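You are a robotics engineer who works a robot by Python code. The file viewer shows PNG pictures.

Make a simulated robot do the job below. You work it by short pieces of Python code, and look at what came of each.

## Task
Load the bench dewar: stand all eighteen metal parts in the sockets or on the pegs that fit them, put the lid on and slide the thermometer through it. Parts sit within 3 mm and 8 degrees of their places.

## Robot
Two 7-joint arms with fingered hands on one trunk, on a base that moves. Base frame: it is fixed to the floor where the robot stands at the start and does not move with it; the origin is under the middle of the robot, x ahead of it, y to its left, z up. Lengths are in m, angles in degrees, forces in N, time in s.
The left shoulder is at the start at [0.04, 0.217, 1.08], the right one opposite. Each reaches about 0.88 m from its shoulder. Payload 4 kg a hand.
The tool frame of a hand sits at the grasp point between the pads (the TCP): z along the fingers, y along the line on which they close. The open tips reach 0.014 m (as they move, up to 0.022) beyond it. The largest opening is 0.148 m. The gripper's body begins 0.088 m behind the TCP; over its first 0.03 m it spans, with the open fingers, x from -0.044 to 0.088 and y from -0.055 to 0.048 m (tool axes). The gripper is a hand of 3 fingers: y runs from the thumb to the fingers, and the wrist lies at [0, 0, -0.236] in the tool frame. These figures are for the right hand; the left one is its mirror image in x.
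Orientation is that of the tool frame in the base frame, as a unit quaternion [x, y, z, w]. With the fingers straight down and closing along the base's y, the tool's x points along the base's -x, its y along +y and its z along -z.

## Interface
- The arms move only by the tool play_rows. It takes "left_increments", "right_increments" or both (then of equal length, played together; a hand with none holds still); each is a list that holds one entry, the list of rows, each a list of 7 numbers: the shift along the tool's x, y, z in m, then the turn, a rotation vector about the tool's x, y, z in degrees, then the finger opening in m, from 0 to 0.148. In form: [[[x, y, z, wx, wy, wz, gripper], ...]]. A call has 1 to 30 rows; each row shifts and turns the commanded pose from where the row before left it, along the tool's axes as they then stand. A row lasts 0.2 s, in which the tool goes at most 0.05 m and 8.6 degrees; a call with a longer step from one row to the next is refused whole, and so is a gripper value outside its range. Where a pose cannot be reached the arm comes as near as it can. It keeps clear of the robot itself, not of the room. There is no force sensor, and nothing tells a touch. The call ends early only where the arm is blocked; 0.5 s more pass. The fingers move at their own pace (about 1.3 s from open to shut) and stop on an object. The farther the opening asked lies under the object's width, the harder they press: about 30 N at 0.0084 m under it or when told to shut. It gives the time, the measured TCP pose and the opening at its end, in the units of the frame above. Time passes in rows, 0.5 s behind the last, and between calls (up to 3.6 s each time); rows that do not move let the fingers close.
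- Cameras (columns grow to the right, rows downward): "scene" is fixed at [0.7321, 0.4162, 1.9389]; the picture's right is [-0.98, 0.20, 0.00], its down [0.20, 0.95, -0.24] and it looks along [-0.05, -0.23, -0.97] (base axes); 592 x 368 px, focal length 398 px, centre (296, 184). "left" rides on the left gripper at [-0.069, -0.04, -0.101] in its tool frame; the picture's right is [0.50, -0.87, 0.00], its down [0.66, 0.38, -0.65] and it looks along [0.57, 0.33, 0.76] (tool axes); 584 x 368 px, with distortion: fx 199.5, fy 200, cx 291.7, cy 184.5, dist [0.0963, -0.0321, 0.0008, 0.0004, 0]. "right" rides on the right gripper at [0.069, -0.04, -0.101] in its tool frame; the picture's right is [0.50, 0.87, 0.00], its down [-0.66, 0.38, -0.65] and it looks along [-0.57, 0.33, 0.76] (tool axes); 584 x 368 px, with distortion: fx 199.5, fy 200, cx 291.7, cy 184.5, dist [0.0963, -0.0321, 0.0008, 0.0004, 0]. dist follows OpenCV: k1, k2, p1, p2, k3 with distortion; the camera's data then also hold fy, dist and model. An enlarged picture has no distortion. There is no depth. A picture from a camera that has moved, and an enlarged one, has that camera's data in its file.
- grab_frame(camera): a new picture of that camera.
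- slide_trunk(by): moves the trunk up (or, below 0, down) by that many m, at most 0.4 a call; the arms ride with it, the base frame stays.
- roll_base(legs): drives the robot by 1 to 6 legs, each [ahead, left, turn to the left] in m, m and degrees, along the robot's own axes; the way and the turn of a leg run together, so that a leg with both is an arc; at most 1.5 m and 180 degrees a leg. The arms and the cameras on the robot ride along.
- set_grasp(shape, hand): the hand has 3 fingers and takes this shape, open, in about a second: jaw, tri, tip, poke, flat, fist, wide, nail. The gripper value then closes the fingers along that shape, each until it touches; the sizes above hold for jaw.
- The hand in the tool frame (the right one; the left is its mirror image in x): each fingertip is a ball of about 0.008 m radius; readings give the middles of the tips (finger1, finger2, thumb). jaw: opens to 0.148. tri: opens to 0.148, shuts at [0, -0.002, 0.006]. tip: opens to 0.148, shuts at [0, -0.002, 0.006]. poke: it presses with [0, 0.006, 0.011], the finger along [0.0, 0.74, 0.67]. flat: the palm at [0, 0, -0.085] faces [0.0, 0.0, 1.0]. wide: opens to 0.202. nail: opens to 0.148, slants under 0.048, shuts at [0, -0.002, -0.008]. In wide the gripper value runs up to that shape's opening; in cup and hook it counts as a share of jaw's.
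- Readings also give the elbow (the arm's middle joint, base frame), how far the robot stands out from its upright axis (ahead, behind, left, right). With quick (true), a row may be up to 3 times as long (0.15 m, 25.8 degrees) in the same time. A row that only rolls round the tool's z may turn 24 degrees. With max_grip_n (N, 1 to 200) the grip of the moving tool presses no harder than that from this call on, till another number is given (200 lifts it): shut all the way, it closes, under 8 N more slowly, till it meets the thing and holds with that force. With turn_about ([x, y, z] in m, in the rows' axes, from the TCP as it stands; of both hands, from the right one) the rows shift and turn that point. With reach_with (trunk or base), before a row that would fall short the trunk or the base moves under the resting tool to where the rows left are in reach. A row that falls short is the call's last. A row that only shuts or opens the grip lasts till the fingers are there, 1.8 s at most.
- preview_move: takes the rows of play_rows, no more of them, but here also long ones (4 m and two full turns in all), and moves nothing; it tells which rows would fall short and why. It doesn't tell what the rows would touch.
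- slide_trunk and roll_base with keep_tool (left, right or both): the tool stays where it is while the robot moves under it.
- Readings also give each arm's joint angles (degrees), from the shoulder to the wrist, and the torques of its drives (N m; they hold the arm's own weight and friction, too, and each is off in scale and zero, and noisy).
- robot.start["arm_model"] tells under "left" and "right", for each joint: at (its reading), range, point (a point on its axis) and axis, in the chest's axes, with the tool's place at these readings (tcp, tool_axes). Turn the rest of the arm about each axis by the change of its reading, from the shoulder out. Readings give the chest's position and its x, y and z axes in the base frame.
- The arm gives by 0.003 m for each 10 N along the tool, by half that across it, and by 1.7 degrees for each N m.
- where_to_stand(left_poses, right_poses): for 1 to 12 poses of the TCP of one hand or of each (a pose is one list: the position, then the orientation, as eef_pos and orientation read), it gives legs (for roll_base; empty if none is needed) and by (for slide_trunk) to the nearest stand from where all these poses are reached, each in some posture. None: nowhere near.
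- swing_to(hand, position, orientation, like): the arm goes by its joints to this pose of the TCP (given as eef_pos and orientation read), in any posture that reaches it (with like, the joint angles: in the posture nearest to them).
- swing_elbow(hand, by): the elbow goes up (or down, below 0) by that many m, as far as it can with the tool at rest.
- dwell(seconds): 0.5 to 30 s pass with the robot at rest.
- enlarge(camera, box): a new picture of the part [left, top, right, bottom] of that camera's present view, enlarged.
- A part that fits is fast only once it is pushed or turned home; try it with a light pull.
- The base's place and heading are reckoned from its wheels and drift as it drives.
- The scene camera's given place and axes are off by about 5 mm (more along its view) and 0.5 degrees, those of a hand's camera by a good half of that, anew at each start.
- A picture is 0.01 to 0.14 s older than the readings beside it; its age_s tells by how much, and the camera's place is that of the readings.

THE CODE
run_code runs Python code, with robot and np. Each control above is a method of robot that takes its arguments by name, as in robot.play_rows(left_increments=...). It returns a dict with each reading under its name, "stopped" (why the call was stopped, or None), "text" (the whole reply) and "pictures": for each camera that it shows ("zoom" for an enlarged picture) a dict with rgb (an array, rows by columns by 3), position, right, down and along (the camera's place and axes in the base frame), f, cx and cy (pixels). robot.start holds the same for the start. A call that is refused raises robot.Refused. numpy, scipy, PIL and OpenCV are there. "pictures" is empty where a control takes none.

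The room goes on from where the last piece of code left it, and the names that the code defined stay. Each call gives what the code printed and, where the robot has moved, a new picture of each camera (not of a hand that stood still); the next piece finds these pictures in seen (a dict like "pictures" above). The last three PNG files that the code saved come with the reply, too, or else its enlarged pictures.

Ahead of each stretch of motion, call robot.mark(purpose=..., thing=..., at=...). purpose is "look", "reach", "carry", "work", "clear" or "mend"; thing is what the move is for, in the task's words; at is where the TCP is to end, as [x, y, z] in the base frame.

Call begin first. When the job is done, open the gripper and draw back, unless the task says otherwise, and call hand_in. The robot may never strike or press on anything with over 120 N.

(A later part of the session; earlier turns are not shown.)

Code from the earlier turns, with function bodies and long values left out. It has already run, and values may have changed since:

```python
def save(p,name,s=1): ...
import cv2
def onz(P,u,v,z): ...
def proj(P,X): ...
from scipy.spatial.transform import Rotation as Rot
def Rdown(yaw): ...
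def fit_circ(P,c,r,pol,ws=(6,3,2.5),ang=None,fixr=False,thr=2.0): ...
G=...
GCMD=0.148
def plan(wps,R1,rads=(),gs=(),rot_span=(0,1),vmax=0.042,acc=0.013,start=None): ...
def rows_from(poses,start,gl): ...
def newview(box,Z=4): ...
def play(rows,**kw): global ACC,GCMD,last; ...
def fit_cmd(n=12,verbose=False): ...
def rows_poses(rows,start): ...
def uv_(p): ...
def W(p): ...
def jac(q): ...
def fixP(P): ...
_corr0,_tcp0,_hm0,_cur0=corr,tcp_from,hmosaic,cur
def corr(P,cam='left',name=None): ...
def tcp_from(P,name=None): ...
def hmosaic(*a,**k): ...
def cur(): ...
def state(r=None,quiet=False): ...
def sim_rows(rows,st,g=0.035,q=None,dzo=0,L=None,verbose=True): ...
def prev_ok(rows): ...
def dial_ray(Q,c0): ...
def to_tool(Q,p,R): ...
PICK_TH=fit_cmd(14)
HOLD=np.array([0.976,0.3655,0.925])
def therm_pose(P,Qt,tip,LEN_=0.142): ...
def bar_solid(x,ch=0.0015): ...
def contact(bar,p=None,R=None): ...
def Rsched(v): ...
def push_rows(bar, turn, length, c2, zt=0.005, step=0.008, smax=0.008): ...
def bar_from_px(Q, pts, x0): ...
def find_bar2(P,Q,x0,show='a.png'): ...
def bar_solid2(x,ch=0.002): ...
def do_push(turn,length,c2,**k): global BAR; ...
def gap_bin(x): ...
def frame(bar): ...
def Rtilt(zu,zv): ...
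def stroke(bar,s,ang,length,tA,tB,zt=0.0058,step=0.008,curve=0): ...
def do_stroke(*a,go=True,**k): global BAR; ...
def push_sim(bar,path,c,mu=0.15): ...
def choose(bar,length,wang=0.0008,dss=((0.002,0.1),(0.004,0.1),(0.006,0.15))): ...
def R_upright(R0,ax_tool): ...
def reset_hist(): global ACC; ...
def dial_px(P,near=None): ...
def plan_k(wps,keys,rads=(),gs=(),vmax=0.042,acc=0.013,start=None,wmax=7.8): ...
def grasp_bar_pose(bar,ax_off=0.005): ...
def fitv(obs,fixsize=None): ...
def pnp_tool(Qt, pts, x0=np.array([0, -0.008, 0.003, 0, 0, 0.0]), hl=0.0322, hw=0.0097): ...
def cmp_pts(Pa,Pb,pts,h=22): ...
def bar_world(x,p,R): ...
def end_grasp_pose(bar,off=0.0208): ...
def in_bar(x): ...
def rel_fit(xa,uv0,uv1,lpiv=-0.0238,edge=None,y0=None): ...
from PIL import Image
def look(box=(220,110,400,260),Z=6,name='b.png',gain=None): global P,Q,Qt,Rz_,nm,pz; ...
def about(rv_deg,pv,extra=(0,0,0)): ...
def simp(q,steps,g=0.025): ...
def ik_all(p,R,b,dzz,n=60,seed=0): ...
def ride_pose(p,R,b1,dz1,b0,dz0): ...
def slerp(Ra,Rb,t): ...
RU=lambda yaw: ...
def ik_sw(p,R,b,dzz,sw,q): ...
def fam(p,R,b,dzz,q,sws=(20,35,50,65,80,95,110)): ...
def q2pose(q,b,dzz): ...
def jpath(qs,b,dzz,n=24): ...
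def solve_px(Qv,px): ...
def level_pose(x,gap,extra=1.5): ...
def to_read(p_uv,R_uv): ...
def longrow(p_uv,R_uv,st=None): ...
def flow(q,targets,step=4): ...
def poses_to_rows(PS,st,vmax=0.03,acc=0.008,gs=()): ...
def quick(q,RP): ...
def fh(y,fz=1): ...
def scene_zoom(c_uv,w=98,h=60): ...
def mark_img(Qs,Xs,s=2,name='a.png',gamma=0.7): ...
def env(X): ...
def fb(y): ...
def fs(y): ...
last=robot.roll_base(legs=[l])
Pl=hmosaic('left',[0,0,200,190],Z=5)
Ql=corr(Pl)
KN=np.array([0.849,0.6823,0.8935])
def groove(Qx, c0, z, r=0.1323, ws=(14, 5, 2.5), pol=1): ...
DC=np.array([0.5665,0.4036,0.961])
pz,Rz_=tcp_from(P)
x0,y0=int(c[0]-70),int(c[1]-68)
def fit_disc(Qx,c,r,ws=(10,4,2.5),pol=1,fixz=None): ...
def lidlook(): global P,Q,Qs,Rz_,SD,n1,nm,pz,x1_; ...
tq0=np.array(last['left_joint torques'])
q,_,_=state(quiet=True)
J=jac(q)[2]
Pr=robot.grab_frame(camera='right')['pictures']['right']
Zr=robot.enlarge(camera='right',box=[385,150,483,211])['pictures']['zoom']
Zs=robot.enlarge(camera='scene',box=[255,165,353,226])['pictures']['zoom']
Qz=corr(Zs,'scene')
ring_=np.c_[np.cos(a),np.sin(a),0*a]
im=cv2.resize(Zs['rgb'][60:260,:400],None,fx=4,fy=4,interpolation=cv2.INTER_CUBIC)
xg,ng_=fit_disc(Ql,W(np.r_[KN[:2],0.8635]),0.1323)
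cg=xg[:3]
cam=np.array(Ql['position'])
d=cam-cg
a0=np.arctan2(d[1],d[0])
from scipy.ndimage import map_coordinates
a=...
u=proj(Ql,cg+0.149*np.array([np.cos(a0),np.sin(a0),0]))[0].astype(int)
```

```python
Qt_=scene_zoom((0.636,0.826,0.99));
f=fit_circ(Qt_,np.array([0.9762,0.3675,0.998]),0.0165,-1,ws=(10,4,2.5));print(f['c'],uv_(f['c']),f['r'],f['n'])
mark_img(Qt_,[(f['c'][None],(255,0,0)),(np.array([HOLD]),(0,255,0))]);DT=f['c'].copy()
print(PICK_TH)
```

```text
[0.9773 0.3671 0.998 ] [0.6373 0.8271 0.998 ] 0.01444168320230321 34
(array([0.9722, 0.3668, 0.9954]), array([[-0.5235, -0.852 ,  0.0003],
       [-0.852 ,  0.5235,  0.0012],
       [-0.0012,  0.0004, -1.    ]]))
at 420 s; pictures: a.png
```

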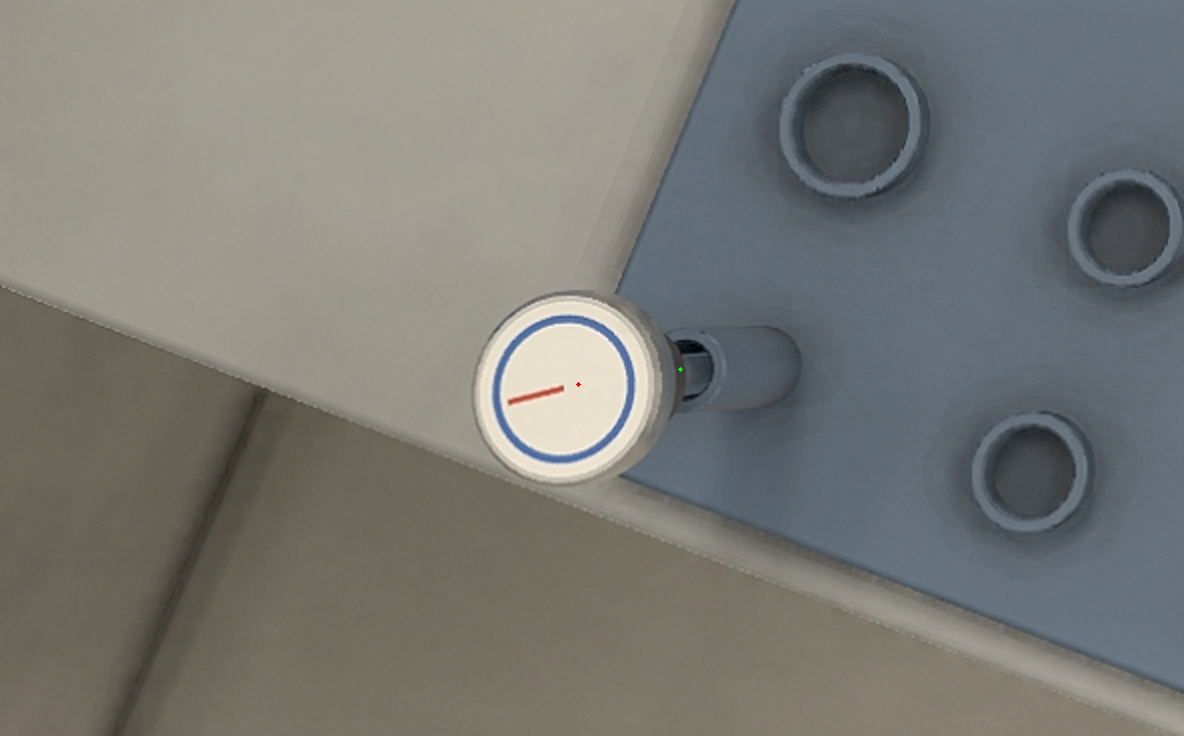

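```python
c,r,cs,n=dial_ray(Qt_,onz(Qt_,564/2-0.25,389/2-0.25,0.998));print(c,r,cs,n);DT=c.copy();DS=(np.array(Qt_['position']),c.copy())
unl=[[0,0,-0.005,0,0,0,GCMD],[0,0,-0.0055,0,0,0,GCMD],[0,0,0,0,0,0,0.054]]
st=((pz+cur()[0])/2,Rdown(-35.4));p0=st[0];T=np.r_[DT[:2],1.026]
rows,tr=plan([[p0[0],p0[1],1.048],[T[0],T[1],1.048],T],Rdown(5),rads=[(0.025,0.05),(0.05,0.02)],rot_span=(0.15,0.85),gs=[(0,0.054)],start=st,acc=0.011)
print(len(rows));q,m=sim_rows(rows,st,0.054);assert prev_ok(unl+rows)
robot.mark(purpose='clear',thing='lid',at=[float(v) for v in p0]);play(unl)
robot.mark(purpose='reach',thing='thermometer, by its grip',at=[float(DT[0]),float(DT[1]),0.98]);play(rows);state()
nm,P=newview([190,50,400,225],Z=5);Q=corr(P);pz,Rz_=tcp_from(P)
c,r,cs,n=dial_ray(Q,DT);print(c,r,cs,n,'tcp',pz)
mark_img(Q,[(c[None],(255,0,0)),(np.array([HOLD]),(0,255,0))],s=1)
Pw=hmosaic('left',[380,20,584,330],Z=4);save(Pw,'b.png')
```

```text
[0.98   0.3675 0.998 ] 0.012671034023855828 [0.9821 0.3671 0.99  ] (72, 72)
16
sim q [  47.  126.  -47.   93. -105.  116.  -76.] sw 79 elbow [0.367 0.881 1.227] err 0.0000 {'dewar': (0.013, 12, 0), 'therm': (0.015, 27, 15)}
t 421.8 cam [0.6945 0.0464 0.9878] eef [0.6943 0.0443 0.9882] yaw -35.4 tilt [ 0.38 -0.37] g 0.0554 q [-25.9, 131.6, 35.9, 126.0, -82.8, 84.5, -25.6] stop None
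t 426.3 cam [0.9792 0.3691 1.0249] eef [0.9791 0.3677 1.0232] yaw 5.3 tilt [ 0.15 -0.51] g 0.0538 q [50.2, 126.6, -48.3, 94.6, -105.8, 116.6, -74.9] stop None
base [  0.1046   0.4182 -39.1911] chest [0.1115 0.416  1.0788] travel [-0.249, 0.257] q [  50.2  126.6  -48.3   94.6 -105.8  116.6  -74.9] sw 81 stop None
  tcp [0.6384 0.8285 1.0232] elbow [0.361 0.886 1.221] {'therm': (0.015, 12)} {'pedal': 0.236, 'leg': 0.222, 't2': 0.09}
[0.9788 0.3683 0.998 ] 0.012921197751989329 [0.9797 0.368  0.9994] (72, 72) tcp [0.9792 0.3691 1.0249]
at 426 s; pictures: scene, left, a.png, b.png
```

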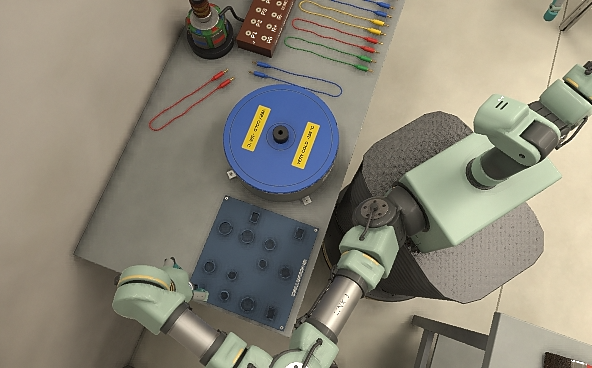

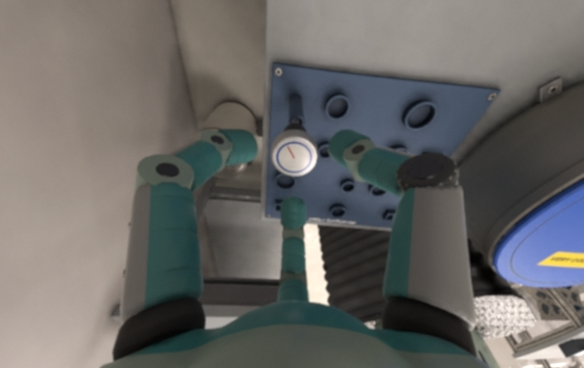

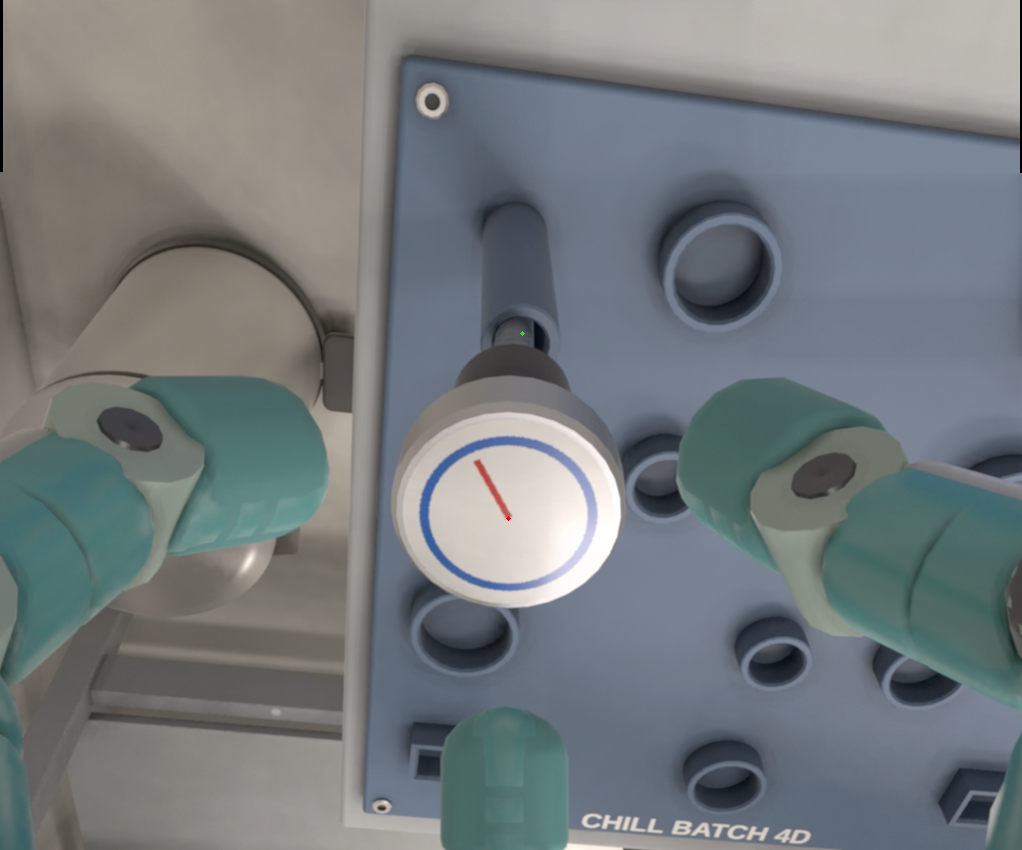

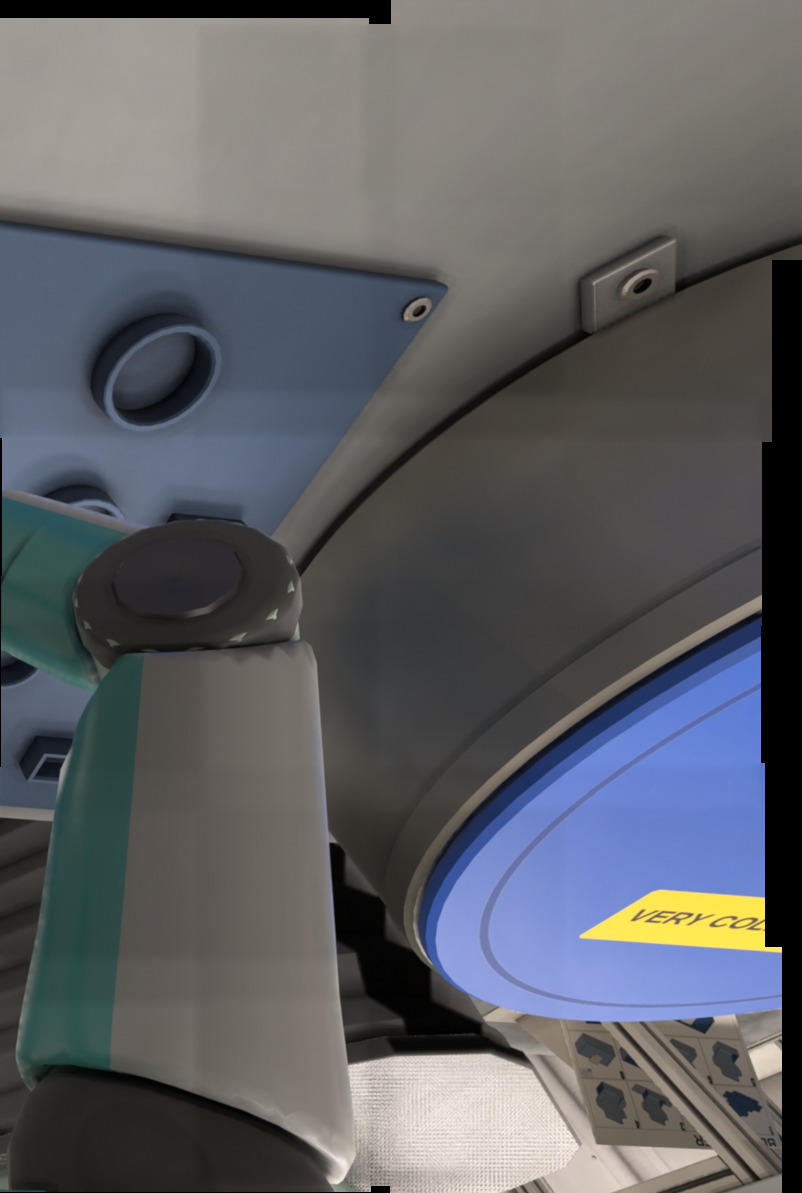

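```python
T=np.array([0.979,0.3677,0.9815]);d=T-pz;Rg=Rdown(5)
poses=[(pz+np.r_[d[:2]*a,d[2]*b],slerp(Rz_,Rg,a)) for a,b in [(0.6,0.1),(1,0.35),(1,0.65),(1,0.88),(1,1)]]
play(rows_from(poses,(pz,Rz_),[GCMD]*5))
nm,P=newview([220,90,380,260],Z=6);Q=corr(P);pz,Rz_=tcp_from(P);save(P,'a.png')
c,r,cs,n=dial_ray(Q,np.array([0.9796,0.3679,0.999]));print(c,r,cs,n,'tcp',pz)
Pw=robot.enlarge(camera='left',box=[486,160,584,221])['pictures']['zoom'];save(Pw,'b.png',2.5)
```

```text
t 427.8 cam [0.9806 0.3684 0.9821] eef [0.9778 0.3698 0.9815] yaw 4.8 tilt [ 0.18 -0.  ] g 0.0538 q [55.8, 124.5, -55.5, 98.3, -107.8, 112.4, -70.7] stop None
[0.9807 0.3679 0.999 ] 0.01256573824684035 [0.9794 0.3685 0.9976] (48, 46) tcp [0.9806 0.3684 0.9821]
at 428 s; pictures: scene, left, a.png, b.png
```

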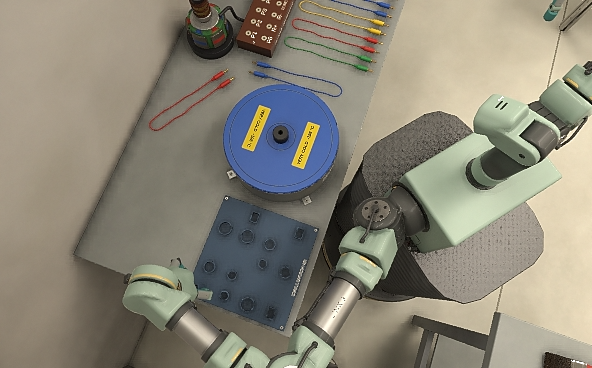

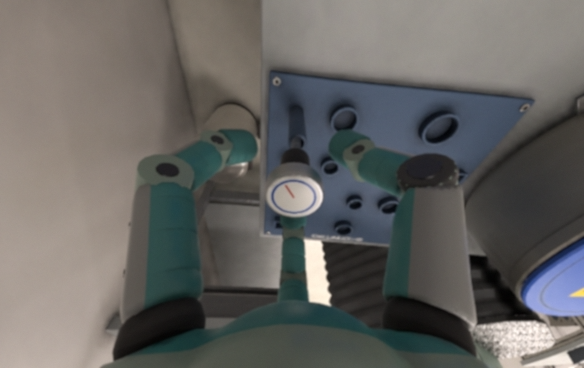

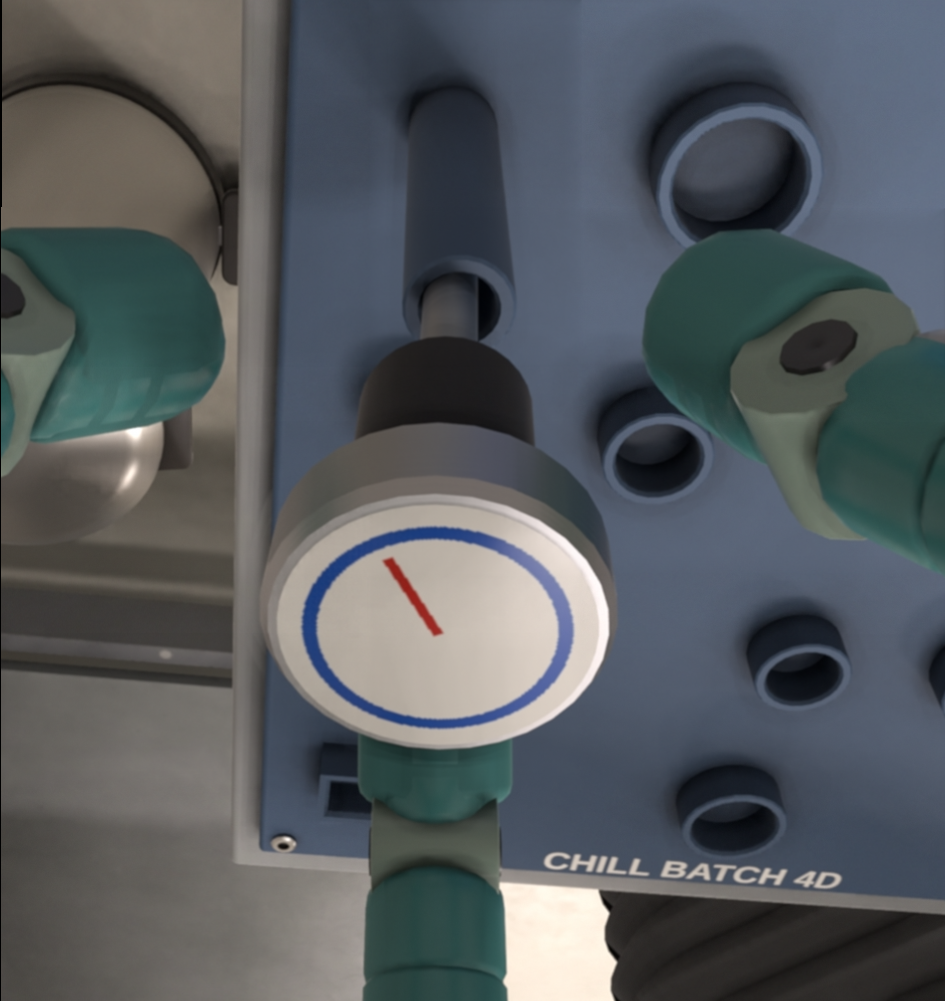

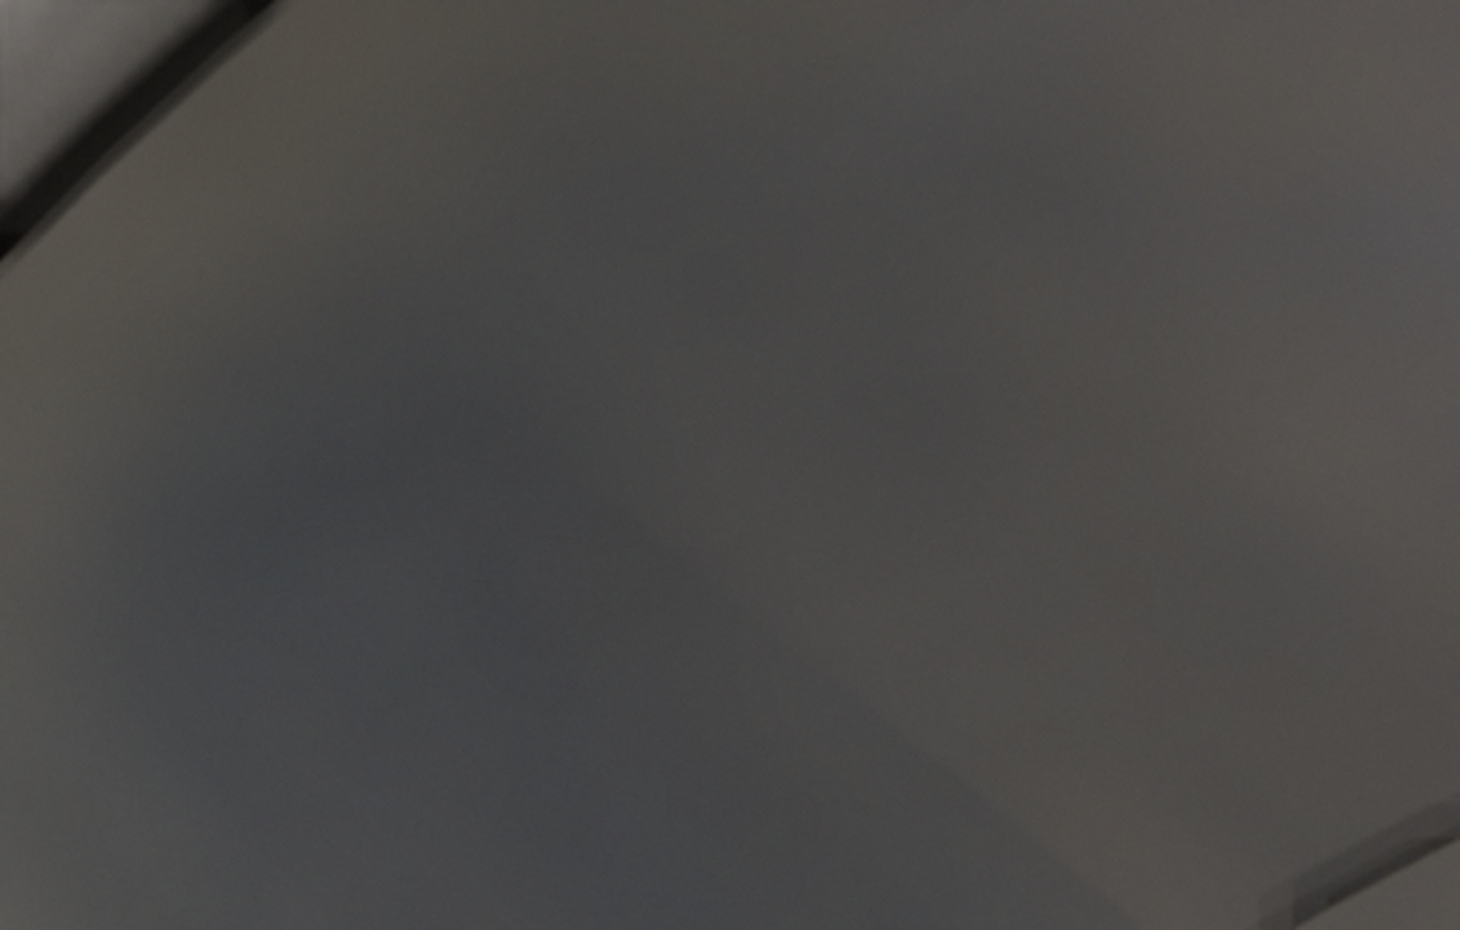

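```python
Pw=robot.enlarge(camera='left',box=[500,228,584,281])['pictures']['zoom'];a=Pw['rgb'].astype(float);im=(255*(a/255)**0.55).astype(np.uint8)
Image.fromarray(cv2.resize(im,None,fx=2.5,fy=2.5,interpolation=cv2.INTER_CUBIC)).save('b.png')
Qw=corr(fixP(Pw)) if False else corr(Pw);cam=np.array(Qw['position']);cD=np.array([G['cx'],G['cy'],0]);d=cam-cD;a0=np.arctan2(d[1],d[0])
zz=np.arange(0.955,0.974,0.00025);prof=[]
for dd in np.linspace(-3,3,13):
    a=a0+np.radians(dd+6);uv=proj(Qw,cD+0.148*np.array([np.cos(a),np.sin(a),0])+np.outer(zz,[0,0,1]));prof.append(np.stack([map_coordinates(Pw['rgb'][...,k].astype(float),[uv[:,1],uv[:,0]],order=1) for k in range(3)],1))
print(uv[[0,-1]]);pr=np.mean(prof,0)
for z,c in zip(zz[::2],pr[::2]): print('%.4f'%z,np.round(c).astype(int))
```

```text
[[572.9411  -4.0613]
 [726.5896 113.9412]]
0.9550 [0 0 0]
0.9555 [0 0 0]
0.9560 [5 5 4]
0.9565 [0 0 0]
0.9570 [0 0 0]
0.9575 [0 0 0]
0.9580 [0 0 0]
0.9585 [0 0 0]
0.9590 [0 0 0]
0.9595 [0 0 0]
0.9600 [0 0 0]
0.9605 [0 0 0]
0.9610 [0 0 0]
0.9615 [0 0 0]
0.9620 [0 0 0]
0.9625 [0 0 0]
0.9630 [0 0 0]
0.9635 [0 0 0]
0.9640 [0 0 0]
0.9645 [0 0 0]
0.9650 [0 0 0]
0.9655 [0 0 0]
0.9660 [0 0 0]
0.9665 [0 0 0]
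0.9670 [0 0 0]
0.9675 [0 0 0]
0.9680 [0 0 0]
0.9685 [0 0 0]
0.9690 [0 0 0]
0.9695 [0 0 0]
0.9700 [0 0 0]
0.9705 [0 0 0]
0.9710 [0 0 0]
0.9715 [0 0 0]
0.9720 [0 0 0]
0.9725 [0 0 0]
0.9730 [0 0 0]
0.9735 [0 0 0]
0.9740 [0 0 0]
at 428 s; pictures: b.png
```

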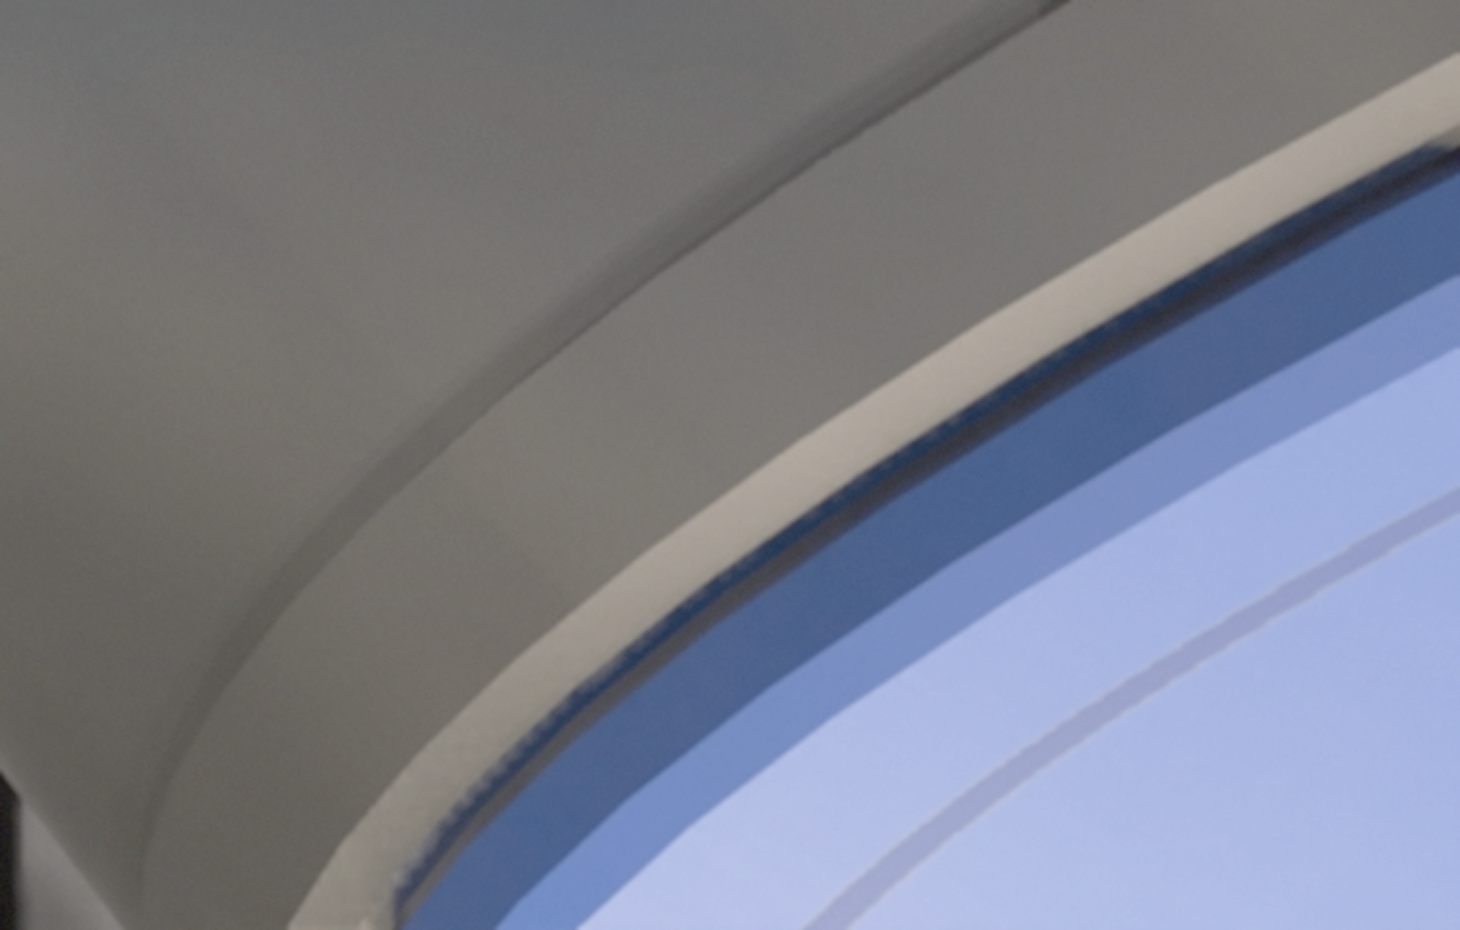

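```python
Qk=scene_zoom((DC[0],DC[1],0.998));KT=np.array([G['cx'],G['cy'],0.9695+0.0285])
f=fit_circ(Qk,KT,0.0179,-1,ws=(8,4,2.5),thr=0.8);print('knob top',f['c'],f['r'],f['n']);fit_disc(corr(_hm0('scene',[x0,y0,x0+140,y0+146],Z=6),'scene'),W(np.r_[DC[:2],0.9695]),0.1323,fixz=0.9695)
st=fit_cmd(2);p0=st[0];T=np.r_[G['cx'],G['cy'],1.133]
rows,tr=plan([[p0[0],p0[1],1.142],[T[0],T[1],1.142],T],Rdown(-30),rads=[(0.078,0.13),(0.04,0.008)],rot_span=(0.25,0.9),gs=[(0,0.011)],start=st,vmax=0.038,acc=0.009)
print(len(rows));q,m=sim_rows(rows,st,0.02);assert prev_ok(rows)
tips=np.array([p+R@[0,0,0.124] for p,R,_ in rows_poses(rows,st)]);dl=np.hypot(tips[:,0]-G['cx'],tips[:,1]-G['cy'])
print('tip z over lid',tips[dl<0.17,2].min(),'sideways before leaving tube',np.linalg.norm((tips-tips[0])[tips[:,2]<0.935,:2],axis=1).max())
robot.mark(purpose='carry',thing='thermometer through the lid',at=[float(T[0]),float(T[1]),1.026])
play([[0,0,0,0,0,0,0.011]],max_grip_n=25);print(last['left_fingertips'])
nm,P=newview([220,90,380,260],Z=6);Q=corr(P);pz,Rz_=tcp_from(P);save(P,'a.png')
```

```text
knob top [0.6945 0.0445 0.998 ] 0.0179558451654841 72
disc centre [0.567  0.4037 0.9695] normal (uv) deg [ 0.07 -0.  ] n 243 240
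20
sim q [-13. 141.  35. 106. -73. 105. -45.] sw 57 elbow [0.484 0.67  1.361] err 0.0000 {'therm': (-0.013, 27, 0)}
tip z over lid 1.009 sideways before leaving tube 0.0
t 429.3 cam [0.9806 0.3681 0.9806] eef [0.9798 0.3679 0.9795] yaw 4.8 tilt [-0.04 -0.08] g 0.0166 q [55.8, 124.4, -55.6, 98.3, -107.7, 112.4, -70.7] stop None
[[-0.0126, 0.0079, 0.0052], [0.0148, 0.0101, 0.0054], [0.0002, -0.0143, 0.0062]]
at 429 s; pictures: scene, left, a.png
```

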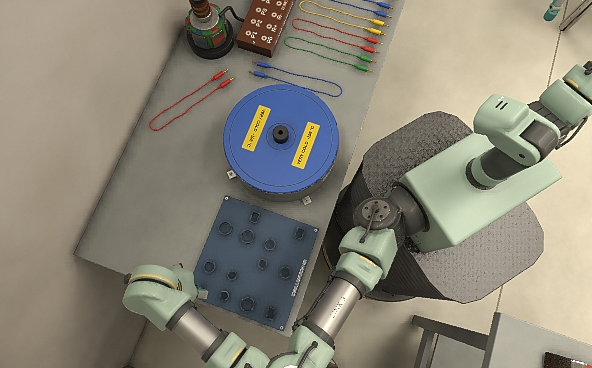

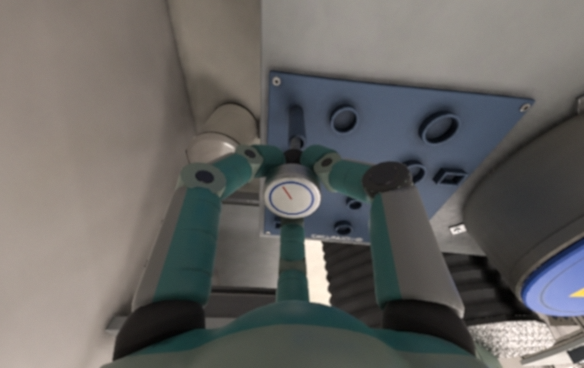

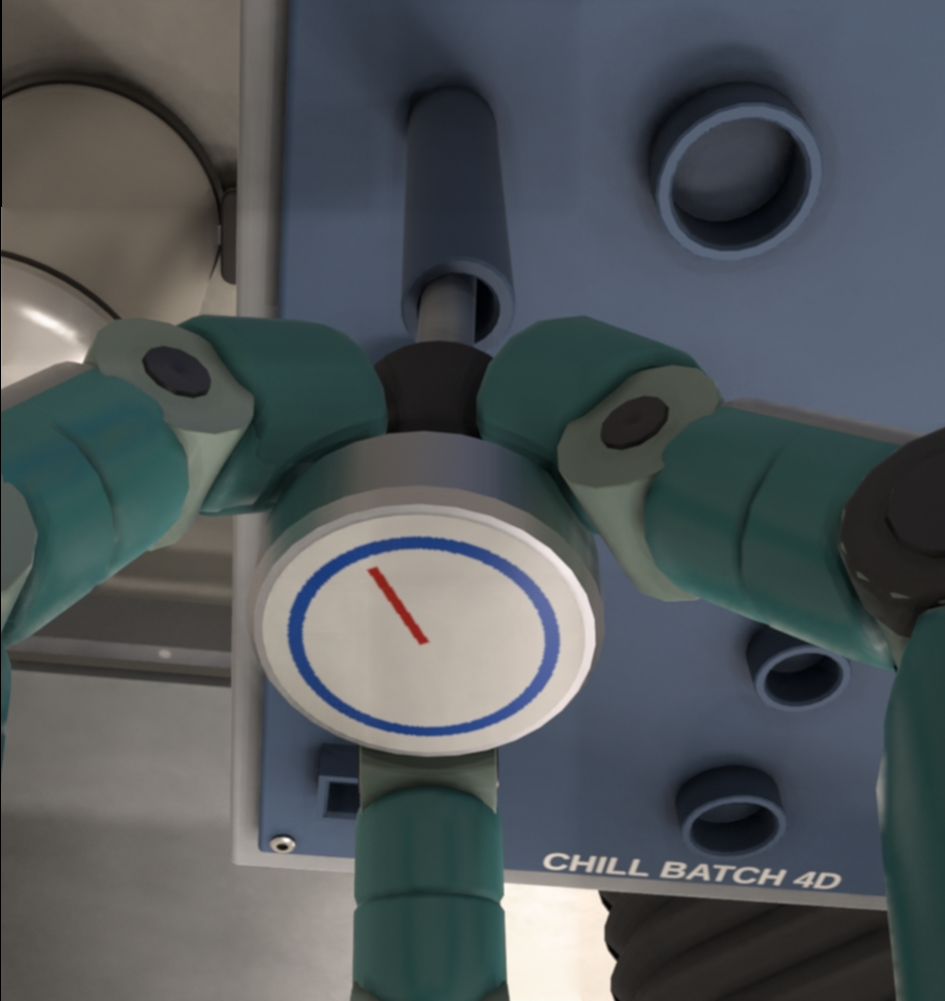

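```python
play(rows);state();print(last['left_fingertips'])
nm,P=newview([230,60,360,240],Z=6);Q=corr(P);pz,Rz_=tcp_from(P);Qt=to_tool(Q,pz,Rz_)
mark_img(Q,[(np.array([[0.6945,0.0445,0.998]]),(255,0,0))],s=1)
Qk=scene_zoom((DC[0],DC[1],1.02));mark_img(Qk,[(np.array([[0.6945,0.0445,0.998]]),(255,0,0))],name='b.png')
```

```text
t 434.6 cam [0.6967 0.0453 1.1345] eef [0.6953 0.042  1.1333] yaw -29.9 tilt [ 0.17 -0.16] g 0.0168 q [-15.4, 137.5, 40.9, 106.9, -77.5, 109.8, -42.8] stop None
base [  0.1046   0.4182 -39.1911] chest [0.111  0.4162 1.0774] travel [-0.249, 0.257] q [-15.4 137.5  40.9 106.9 -77.5 109.8 -42.8] sw 63 stop None
  tcp [0.5688 0.4021 1.1333] elbow [0.501 0.677 1.346] {} {'pedal': 0.236, 'leg': 0.222, 't2': 0.09}
[[-0.0119, 0.0081, 0.004], [0.0155, 0.0089, 0.0068], [-0.0006, -0.0142, 0.0055]]
at 435 s; pictures: scene, left, a.png, b.png
```

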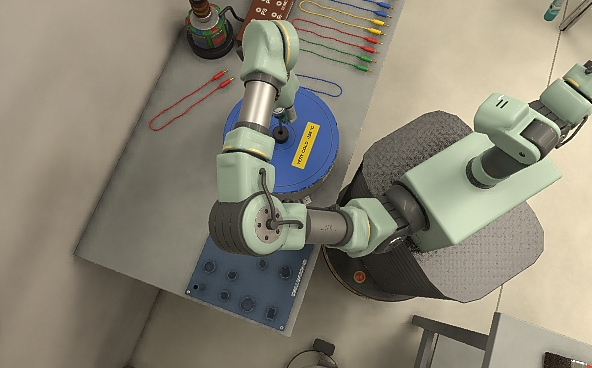

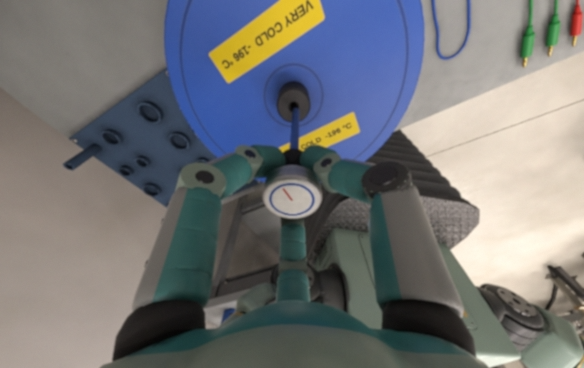

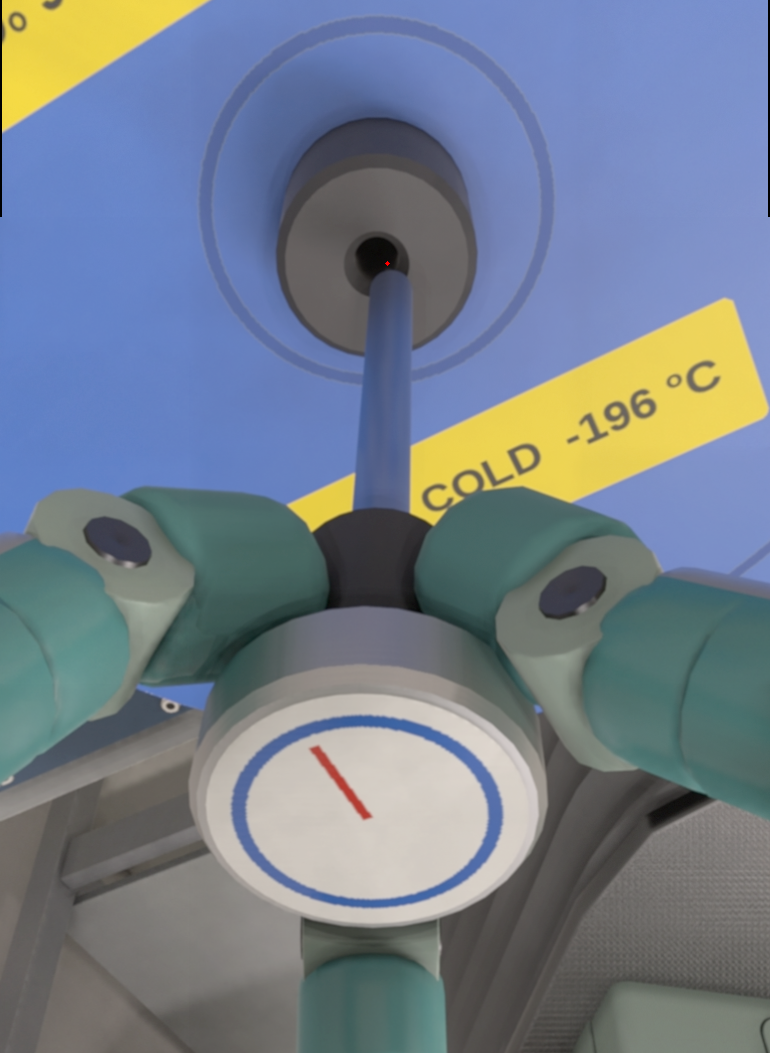

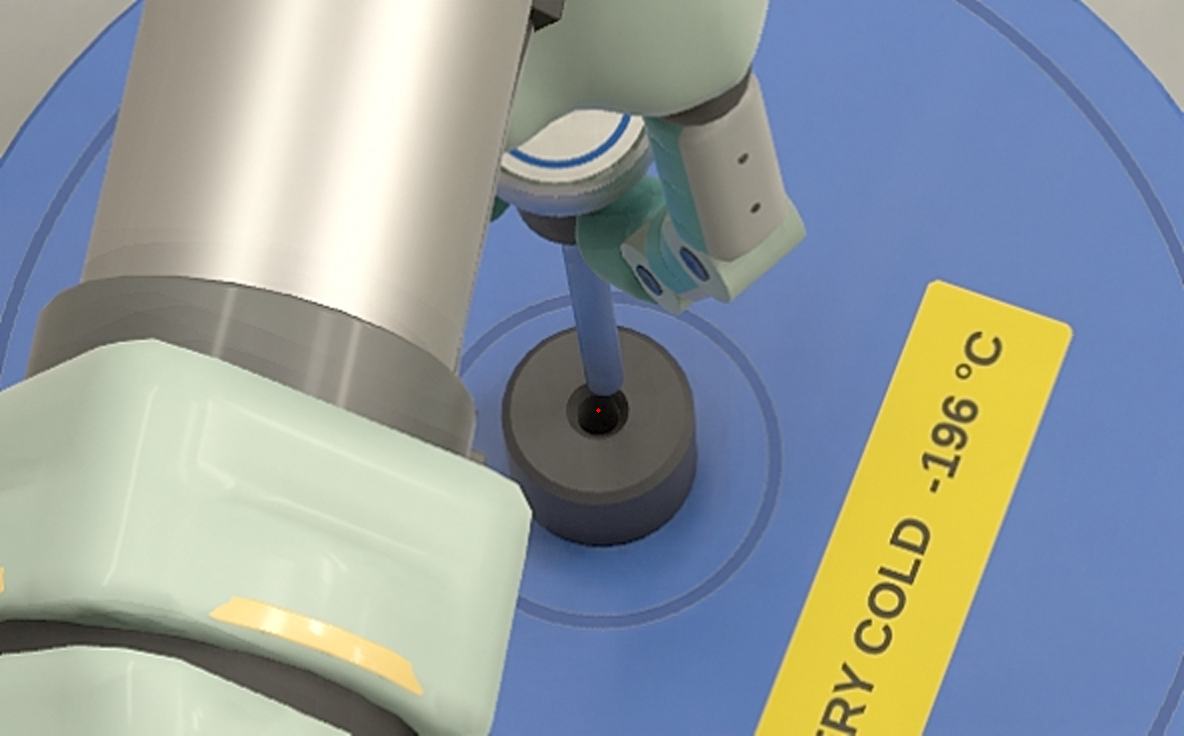

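```python
H0=np.array([0.6945,0.0445,0.998])
fh_=fit_circ(Q,onz(Q,377,264,0.998),0.0179,-1,ws=(6,3,2.5),thr=0.8);print('hand sees knob',fh_['c'],fh_['r'],fh_['n'])
Qh=dict(Q);Qh['position']=np.array(Q['position'])+np.r_[(H0-fh_['c'])[:2],0];off=np.r_[(H0-fh_['c'])[:2],0];print('offset',off)
def rayd(Qx,p):
    d=np.array(Qx['along'])+(p[0]-Qx['cx'])/Qx['f']*np.array(Qx['right'])+(p[1]-Qx['cy'])/Qx['f']*np.array(Qx['down']);return np.array(Qx['position']),d/np.linalg.norm(d)
def tri2(rs):
    A=sum(np.eye(3)-np.outer(d,d) for o,d in rs);b=sum((np.eye(3)-np.outer(d,d))@o for o,d in rs);X=np.linalg.solve(A,b);return X,[round(float(np.linalg.norm(np.cross(X-o,d)))*1000,1) for o,d in rs]
sh=lambda p:(p[0]/2-0.25,p[1]/2-0.25)
tip,e=tri2([rayd(Qh,(391,288)),rayd(Qk,sh((605,379)))]);print('shoulder of tip - hole',np.round((tip-H0)*1000,1),e)
def stem_mid(img,y,xa,xb):
    r=img[y-2:y+3,xa:xb].astype(float).mean(0);g=np.abs(np.gradient(r,axis=0)).sum(1);h=len(g)//2;return xa+g[:h].argmax(),xa+h+g[h:].argmax()
print([stem_mid(P['rgb'],y,340,435) for y in (310,400,470,500)],[stem_mid(Qk['rgb'],y,272,322) for y in (135,145,175,185)])
ct,tp=therm_pose(P,Qt,(391,288),0.139);ax=Rz_@(tp-ct);ax/=np.linalg.norm(ax);print('tool',ct,tp,'axis',np.round(np.degrees(ax[:2]),2),'tip-hole',np.round((pz+Rz_@tp+off-H0)*1000,1))
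dial=pz+Rz_@ct+off;ax2=(tip-dial)/np.linalg.norm(tip-dial);print('axis by triangulated tip',np.round(np.degrees(ax2[:2]),2),np.linalg.norm(tip-dial))
print('stem line in scene',np.round(proj(Qk,np.array([tip,tip-ax2*0.04,tip-ax2*0.07])),1))
```

```text
hand sees knob [0.696  0.0459 0.998 ] 0.017971880096664655 66
offset [-0.0015 -0.0014  0.    ]
shoulder of tip - hole [-2.4 -1.4 12.3] [0.0, 0.0]
[(np.int64(368), np.int64(412)), (np.int64(361), np.int64(410)), (np.int64(355), np.int64(410)), (np.int64(353), np.int64(410))] [(np.int64(282), np.int64(318)), (np.int64(284), np.int64(305)), (np.int64(290), np.int64(310)), (np.int64(291), np.int64(311))]
ring r 0.01277 sd 0.00043 axis off fingers [-0.3 -0.2 -0. ]
tool [ 0.0005  0.0014 -0.0172] [ 0.002  -0.0025  0.1218] axis [-1.17 -1.23] tip-hole [-2.  -2.1 14.7]
axis by triangulated tip [-1.33 -0.92] 0.14135862731687274
stem line in scene [[302.3 189.2]
 [296.4 153.2]
 [291.6 124.1]]
at 435 s; pictures: none, as the robot has not moved
```

```python
axm=(ax+ax2)/2;axm/=np.linalg.norm(axm);rv=np.cross(axm,[0,0,-1.]);p0=pz+off;poses=[]
for f,z in [(0.45,0.0108),(0.85,0.008),(1,0.004),(1,-0.001),(1,-0.008),(1,-0.014)]:
    dR=Rot.from_rotvec(rv*f).as_matrix();ft=np.r_[tip[:2]+(H0-tip)[:2]*f,H0[2]+z];poses.append((ft+dR@(p0-tip),dR@Rz_))
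rows=rows_from(poses,(p0,Rz_),[GCMD]*6)
# length of the black grip
for L_ in (0.043,0.045,0.047):
    a=np.linspace(0,2*np.pi,60);X=dial+axm*L_+np.c_[np.cos(a),np.sin(a),0*a]*0.010;print(L_,proj(Qh,X)[:,1].min())
Pth=P;play(rows);print(last['left_fingertips'])
nm,P=newview([230,60,360,240],Z=6);Q=corr(P);pz,Rz_=tcp_from(P);save(P,'a.png');print(cmp_pts(Pth,P,[(368,818),(377,515)]))
Qk=scene_zoom((DC[0],DC[1],1.02));mark_img(Qk,[(H0[None],(255,0,0))],name='b.png')
```

```text
0.043 506.9589469483546
0.045 498.55402497367095
0.047 490.32138518437625
t 436.4 cam [0.6956 0.0442 1.1059] eef [0.6943 0.0418 1.1056] yaw -29.9 tilt [1.32 1.18] g 0.0165 q [-17.5, 137.2, 40.3, 110.8, -78.1, 105.9, -38.7] stop None
[[-0.0117, 0.0076, 0.0046], [0.0155, 0.0089, 0.0068], [-0.0005, -0.0148, 0.0062]]
[(-0.4, -1.7, 0.99), (1.2, -1.2, 0.97)]
at 436 s; pictures: scene, left, a.png, b.png
```

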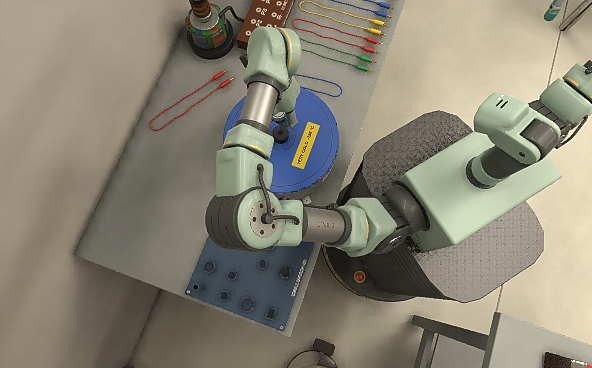

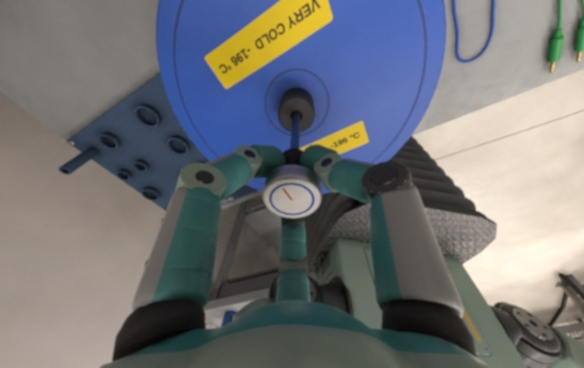

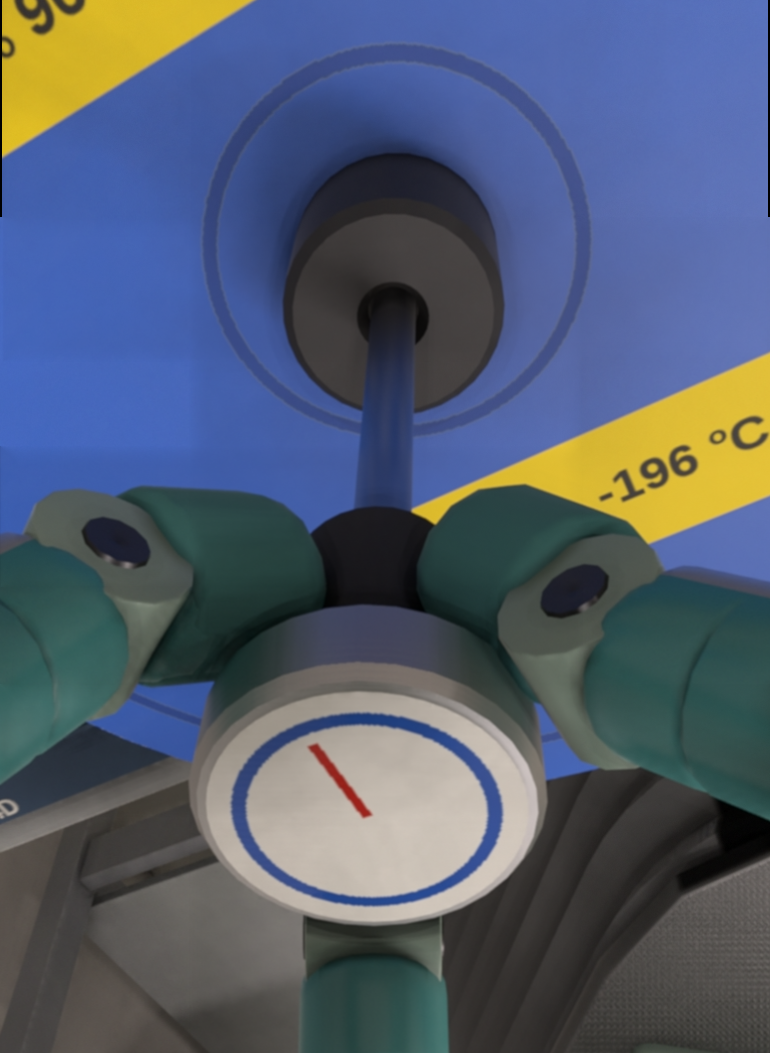

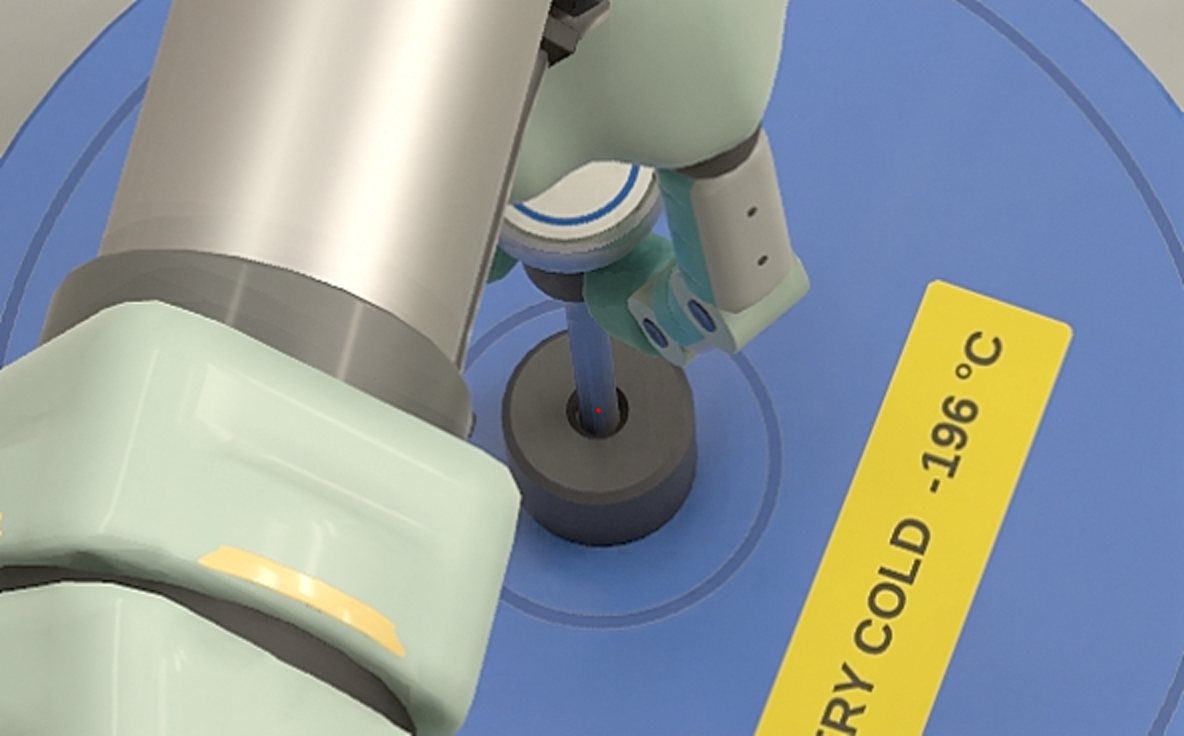

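```python
dn_=Rz_.T@np.array([0,0,-1.]);steps=[0.005,0.011,0.016,0.017,0.014,0.009,0.0055,0.0025,0.001];print(sum(steps))
tq0=np.array(last['left_joint torques'])
play([[float(v) for v in dn_*s_]+[0,0,0,GCMD] for s_ in steps]);print(last['left_fingertips'],last['left_joint torques'],tq0)
nm,P=newview([230,60,360,240],Z=6);Q=corr(P);pz,Rz_=tcp_from(P);save(P,'a.png');print(cmp_pts(Pth,P,[(368,818)]))
Qk=scene_zoom((DC[0],DC[1],1.02));mark_img(Qk,[(H0[None],(255,0,0))],name='b.png')
```

```text
0.081
t 438.5 cam [0.6953 0.044  1.0245] eef [0.6955 0.0423 1.0254] yaw -29.8 tilt [1.22 1.18] g 0.0165 q [-24.5, 132.9, 39.7, 121.2, -81.8, 93.6, -25.9] stop None
[[-0.0135, 0.0088, 0.0058], [0.0155, 0.0089, 0.0068], [-0.0005, -0.0148, 0.0062]] [9.69, 7.95, 4.76, -3.63, -0.18, -0.07, -0.05] [ 9.15  7.88  4.9  -4.52 -0.12 -0.07 -0.07]
[(-1.5, -3.3, 0.99)]
at 439 s; pictures: scene, left, a.png, b.png
```

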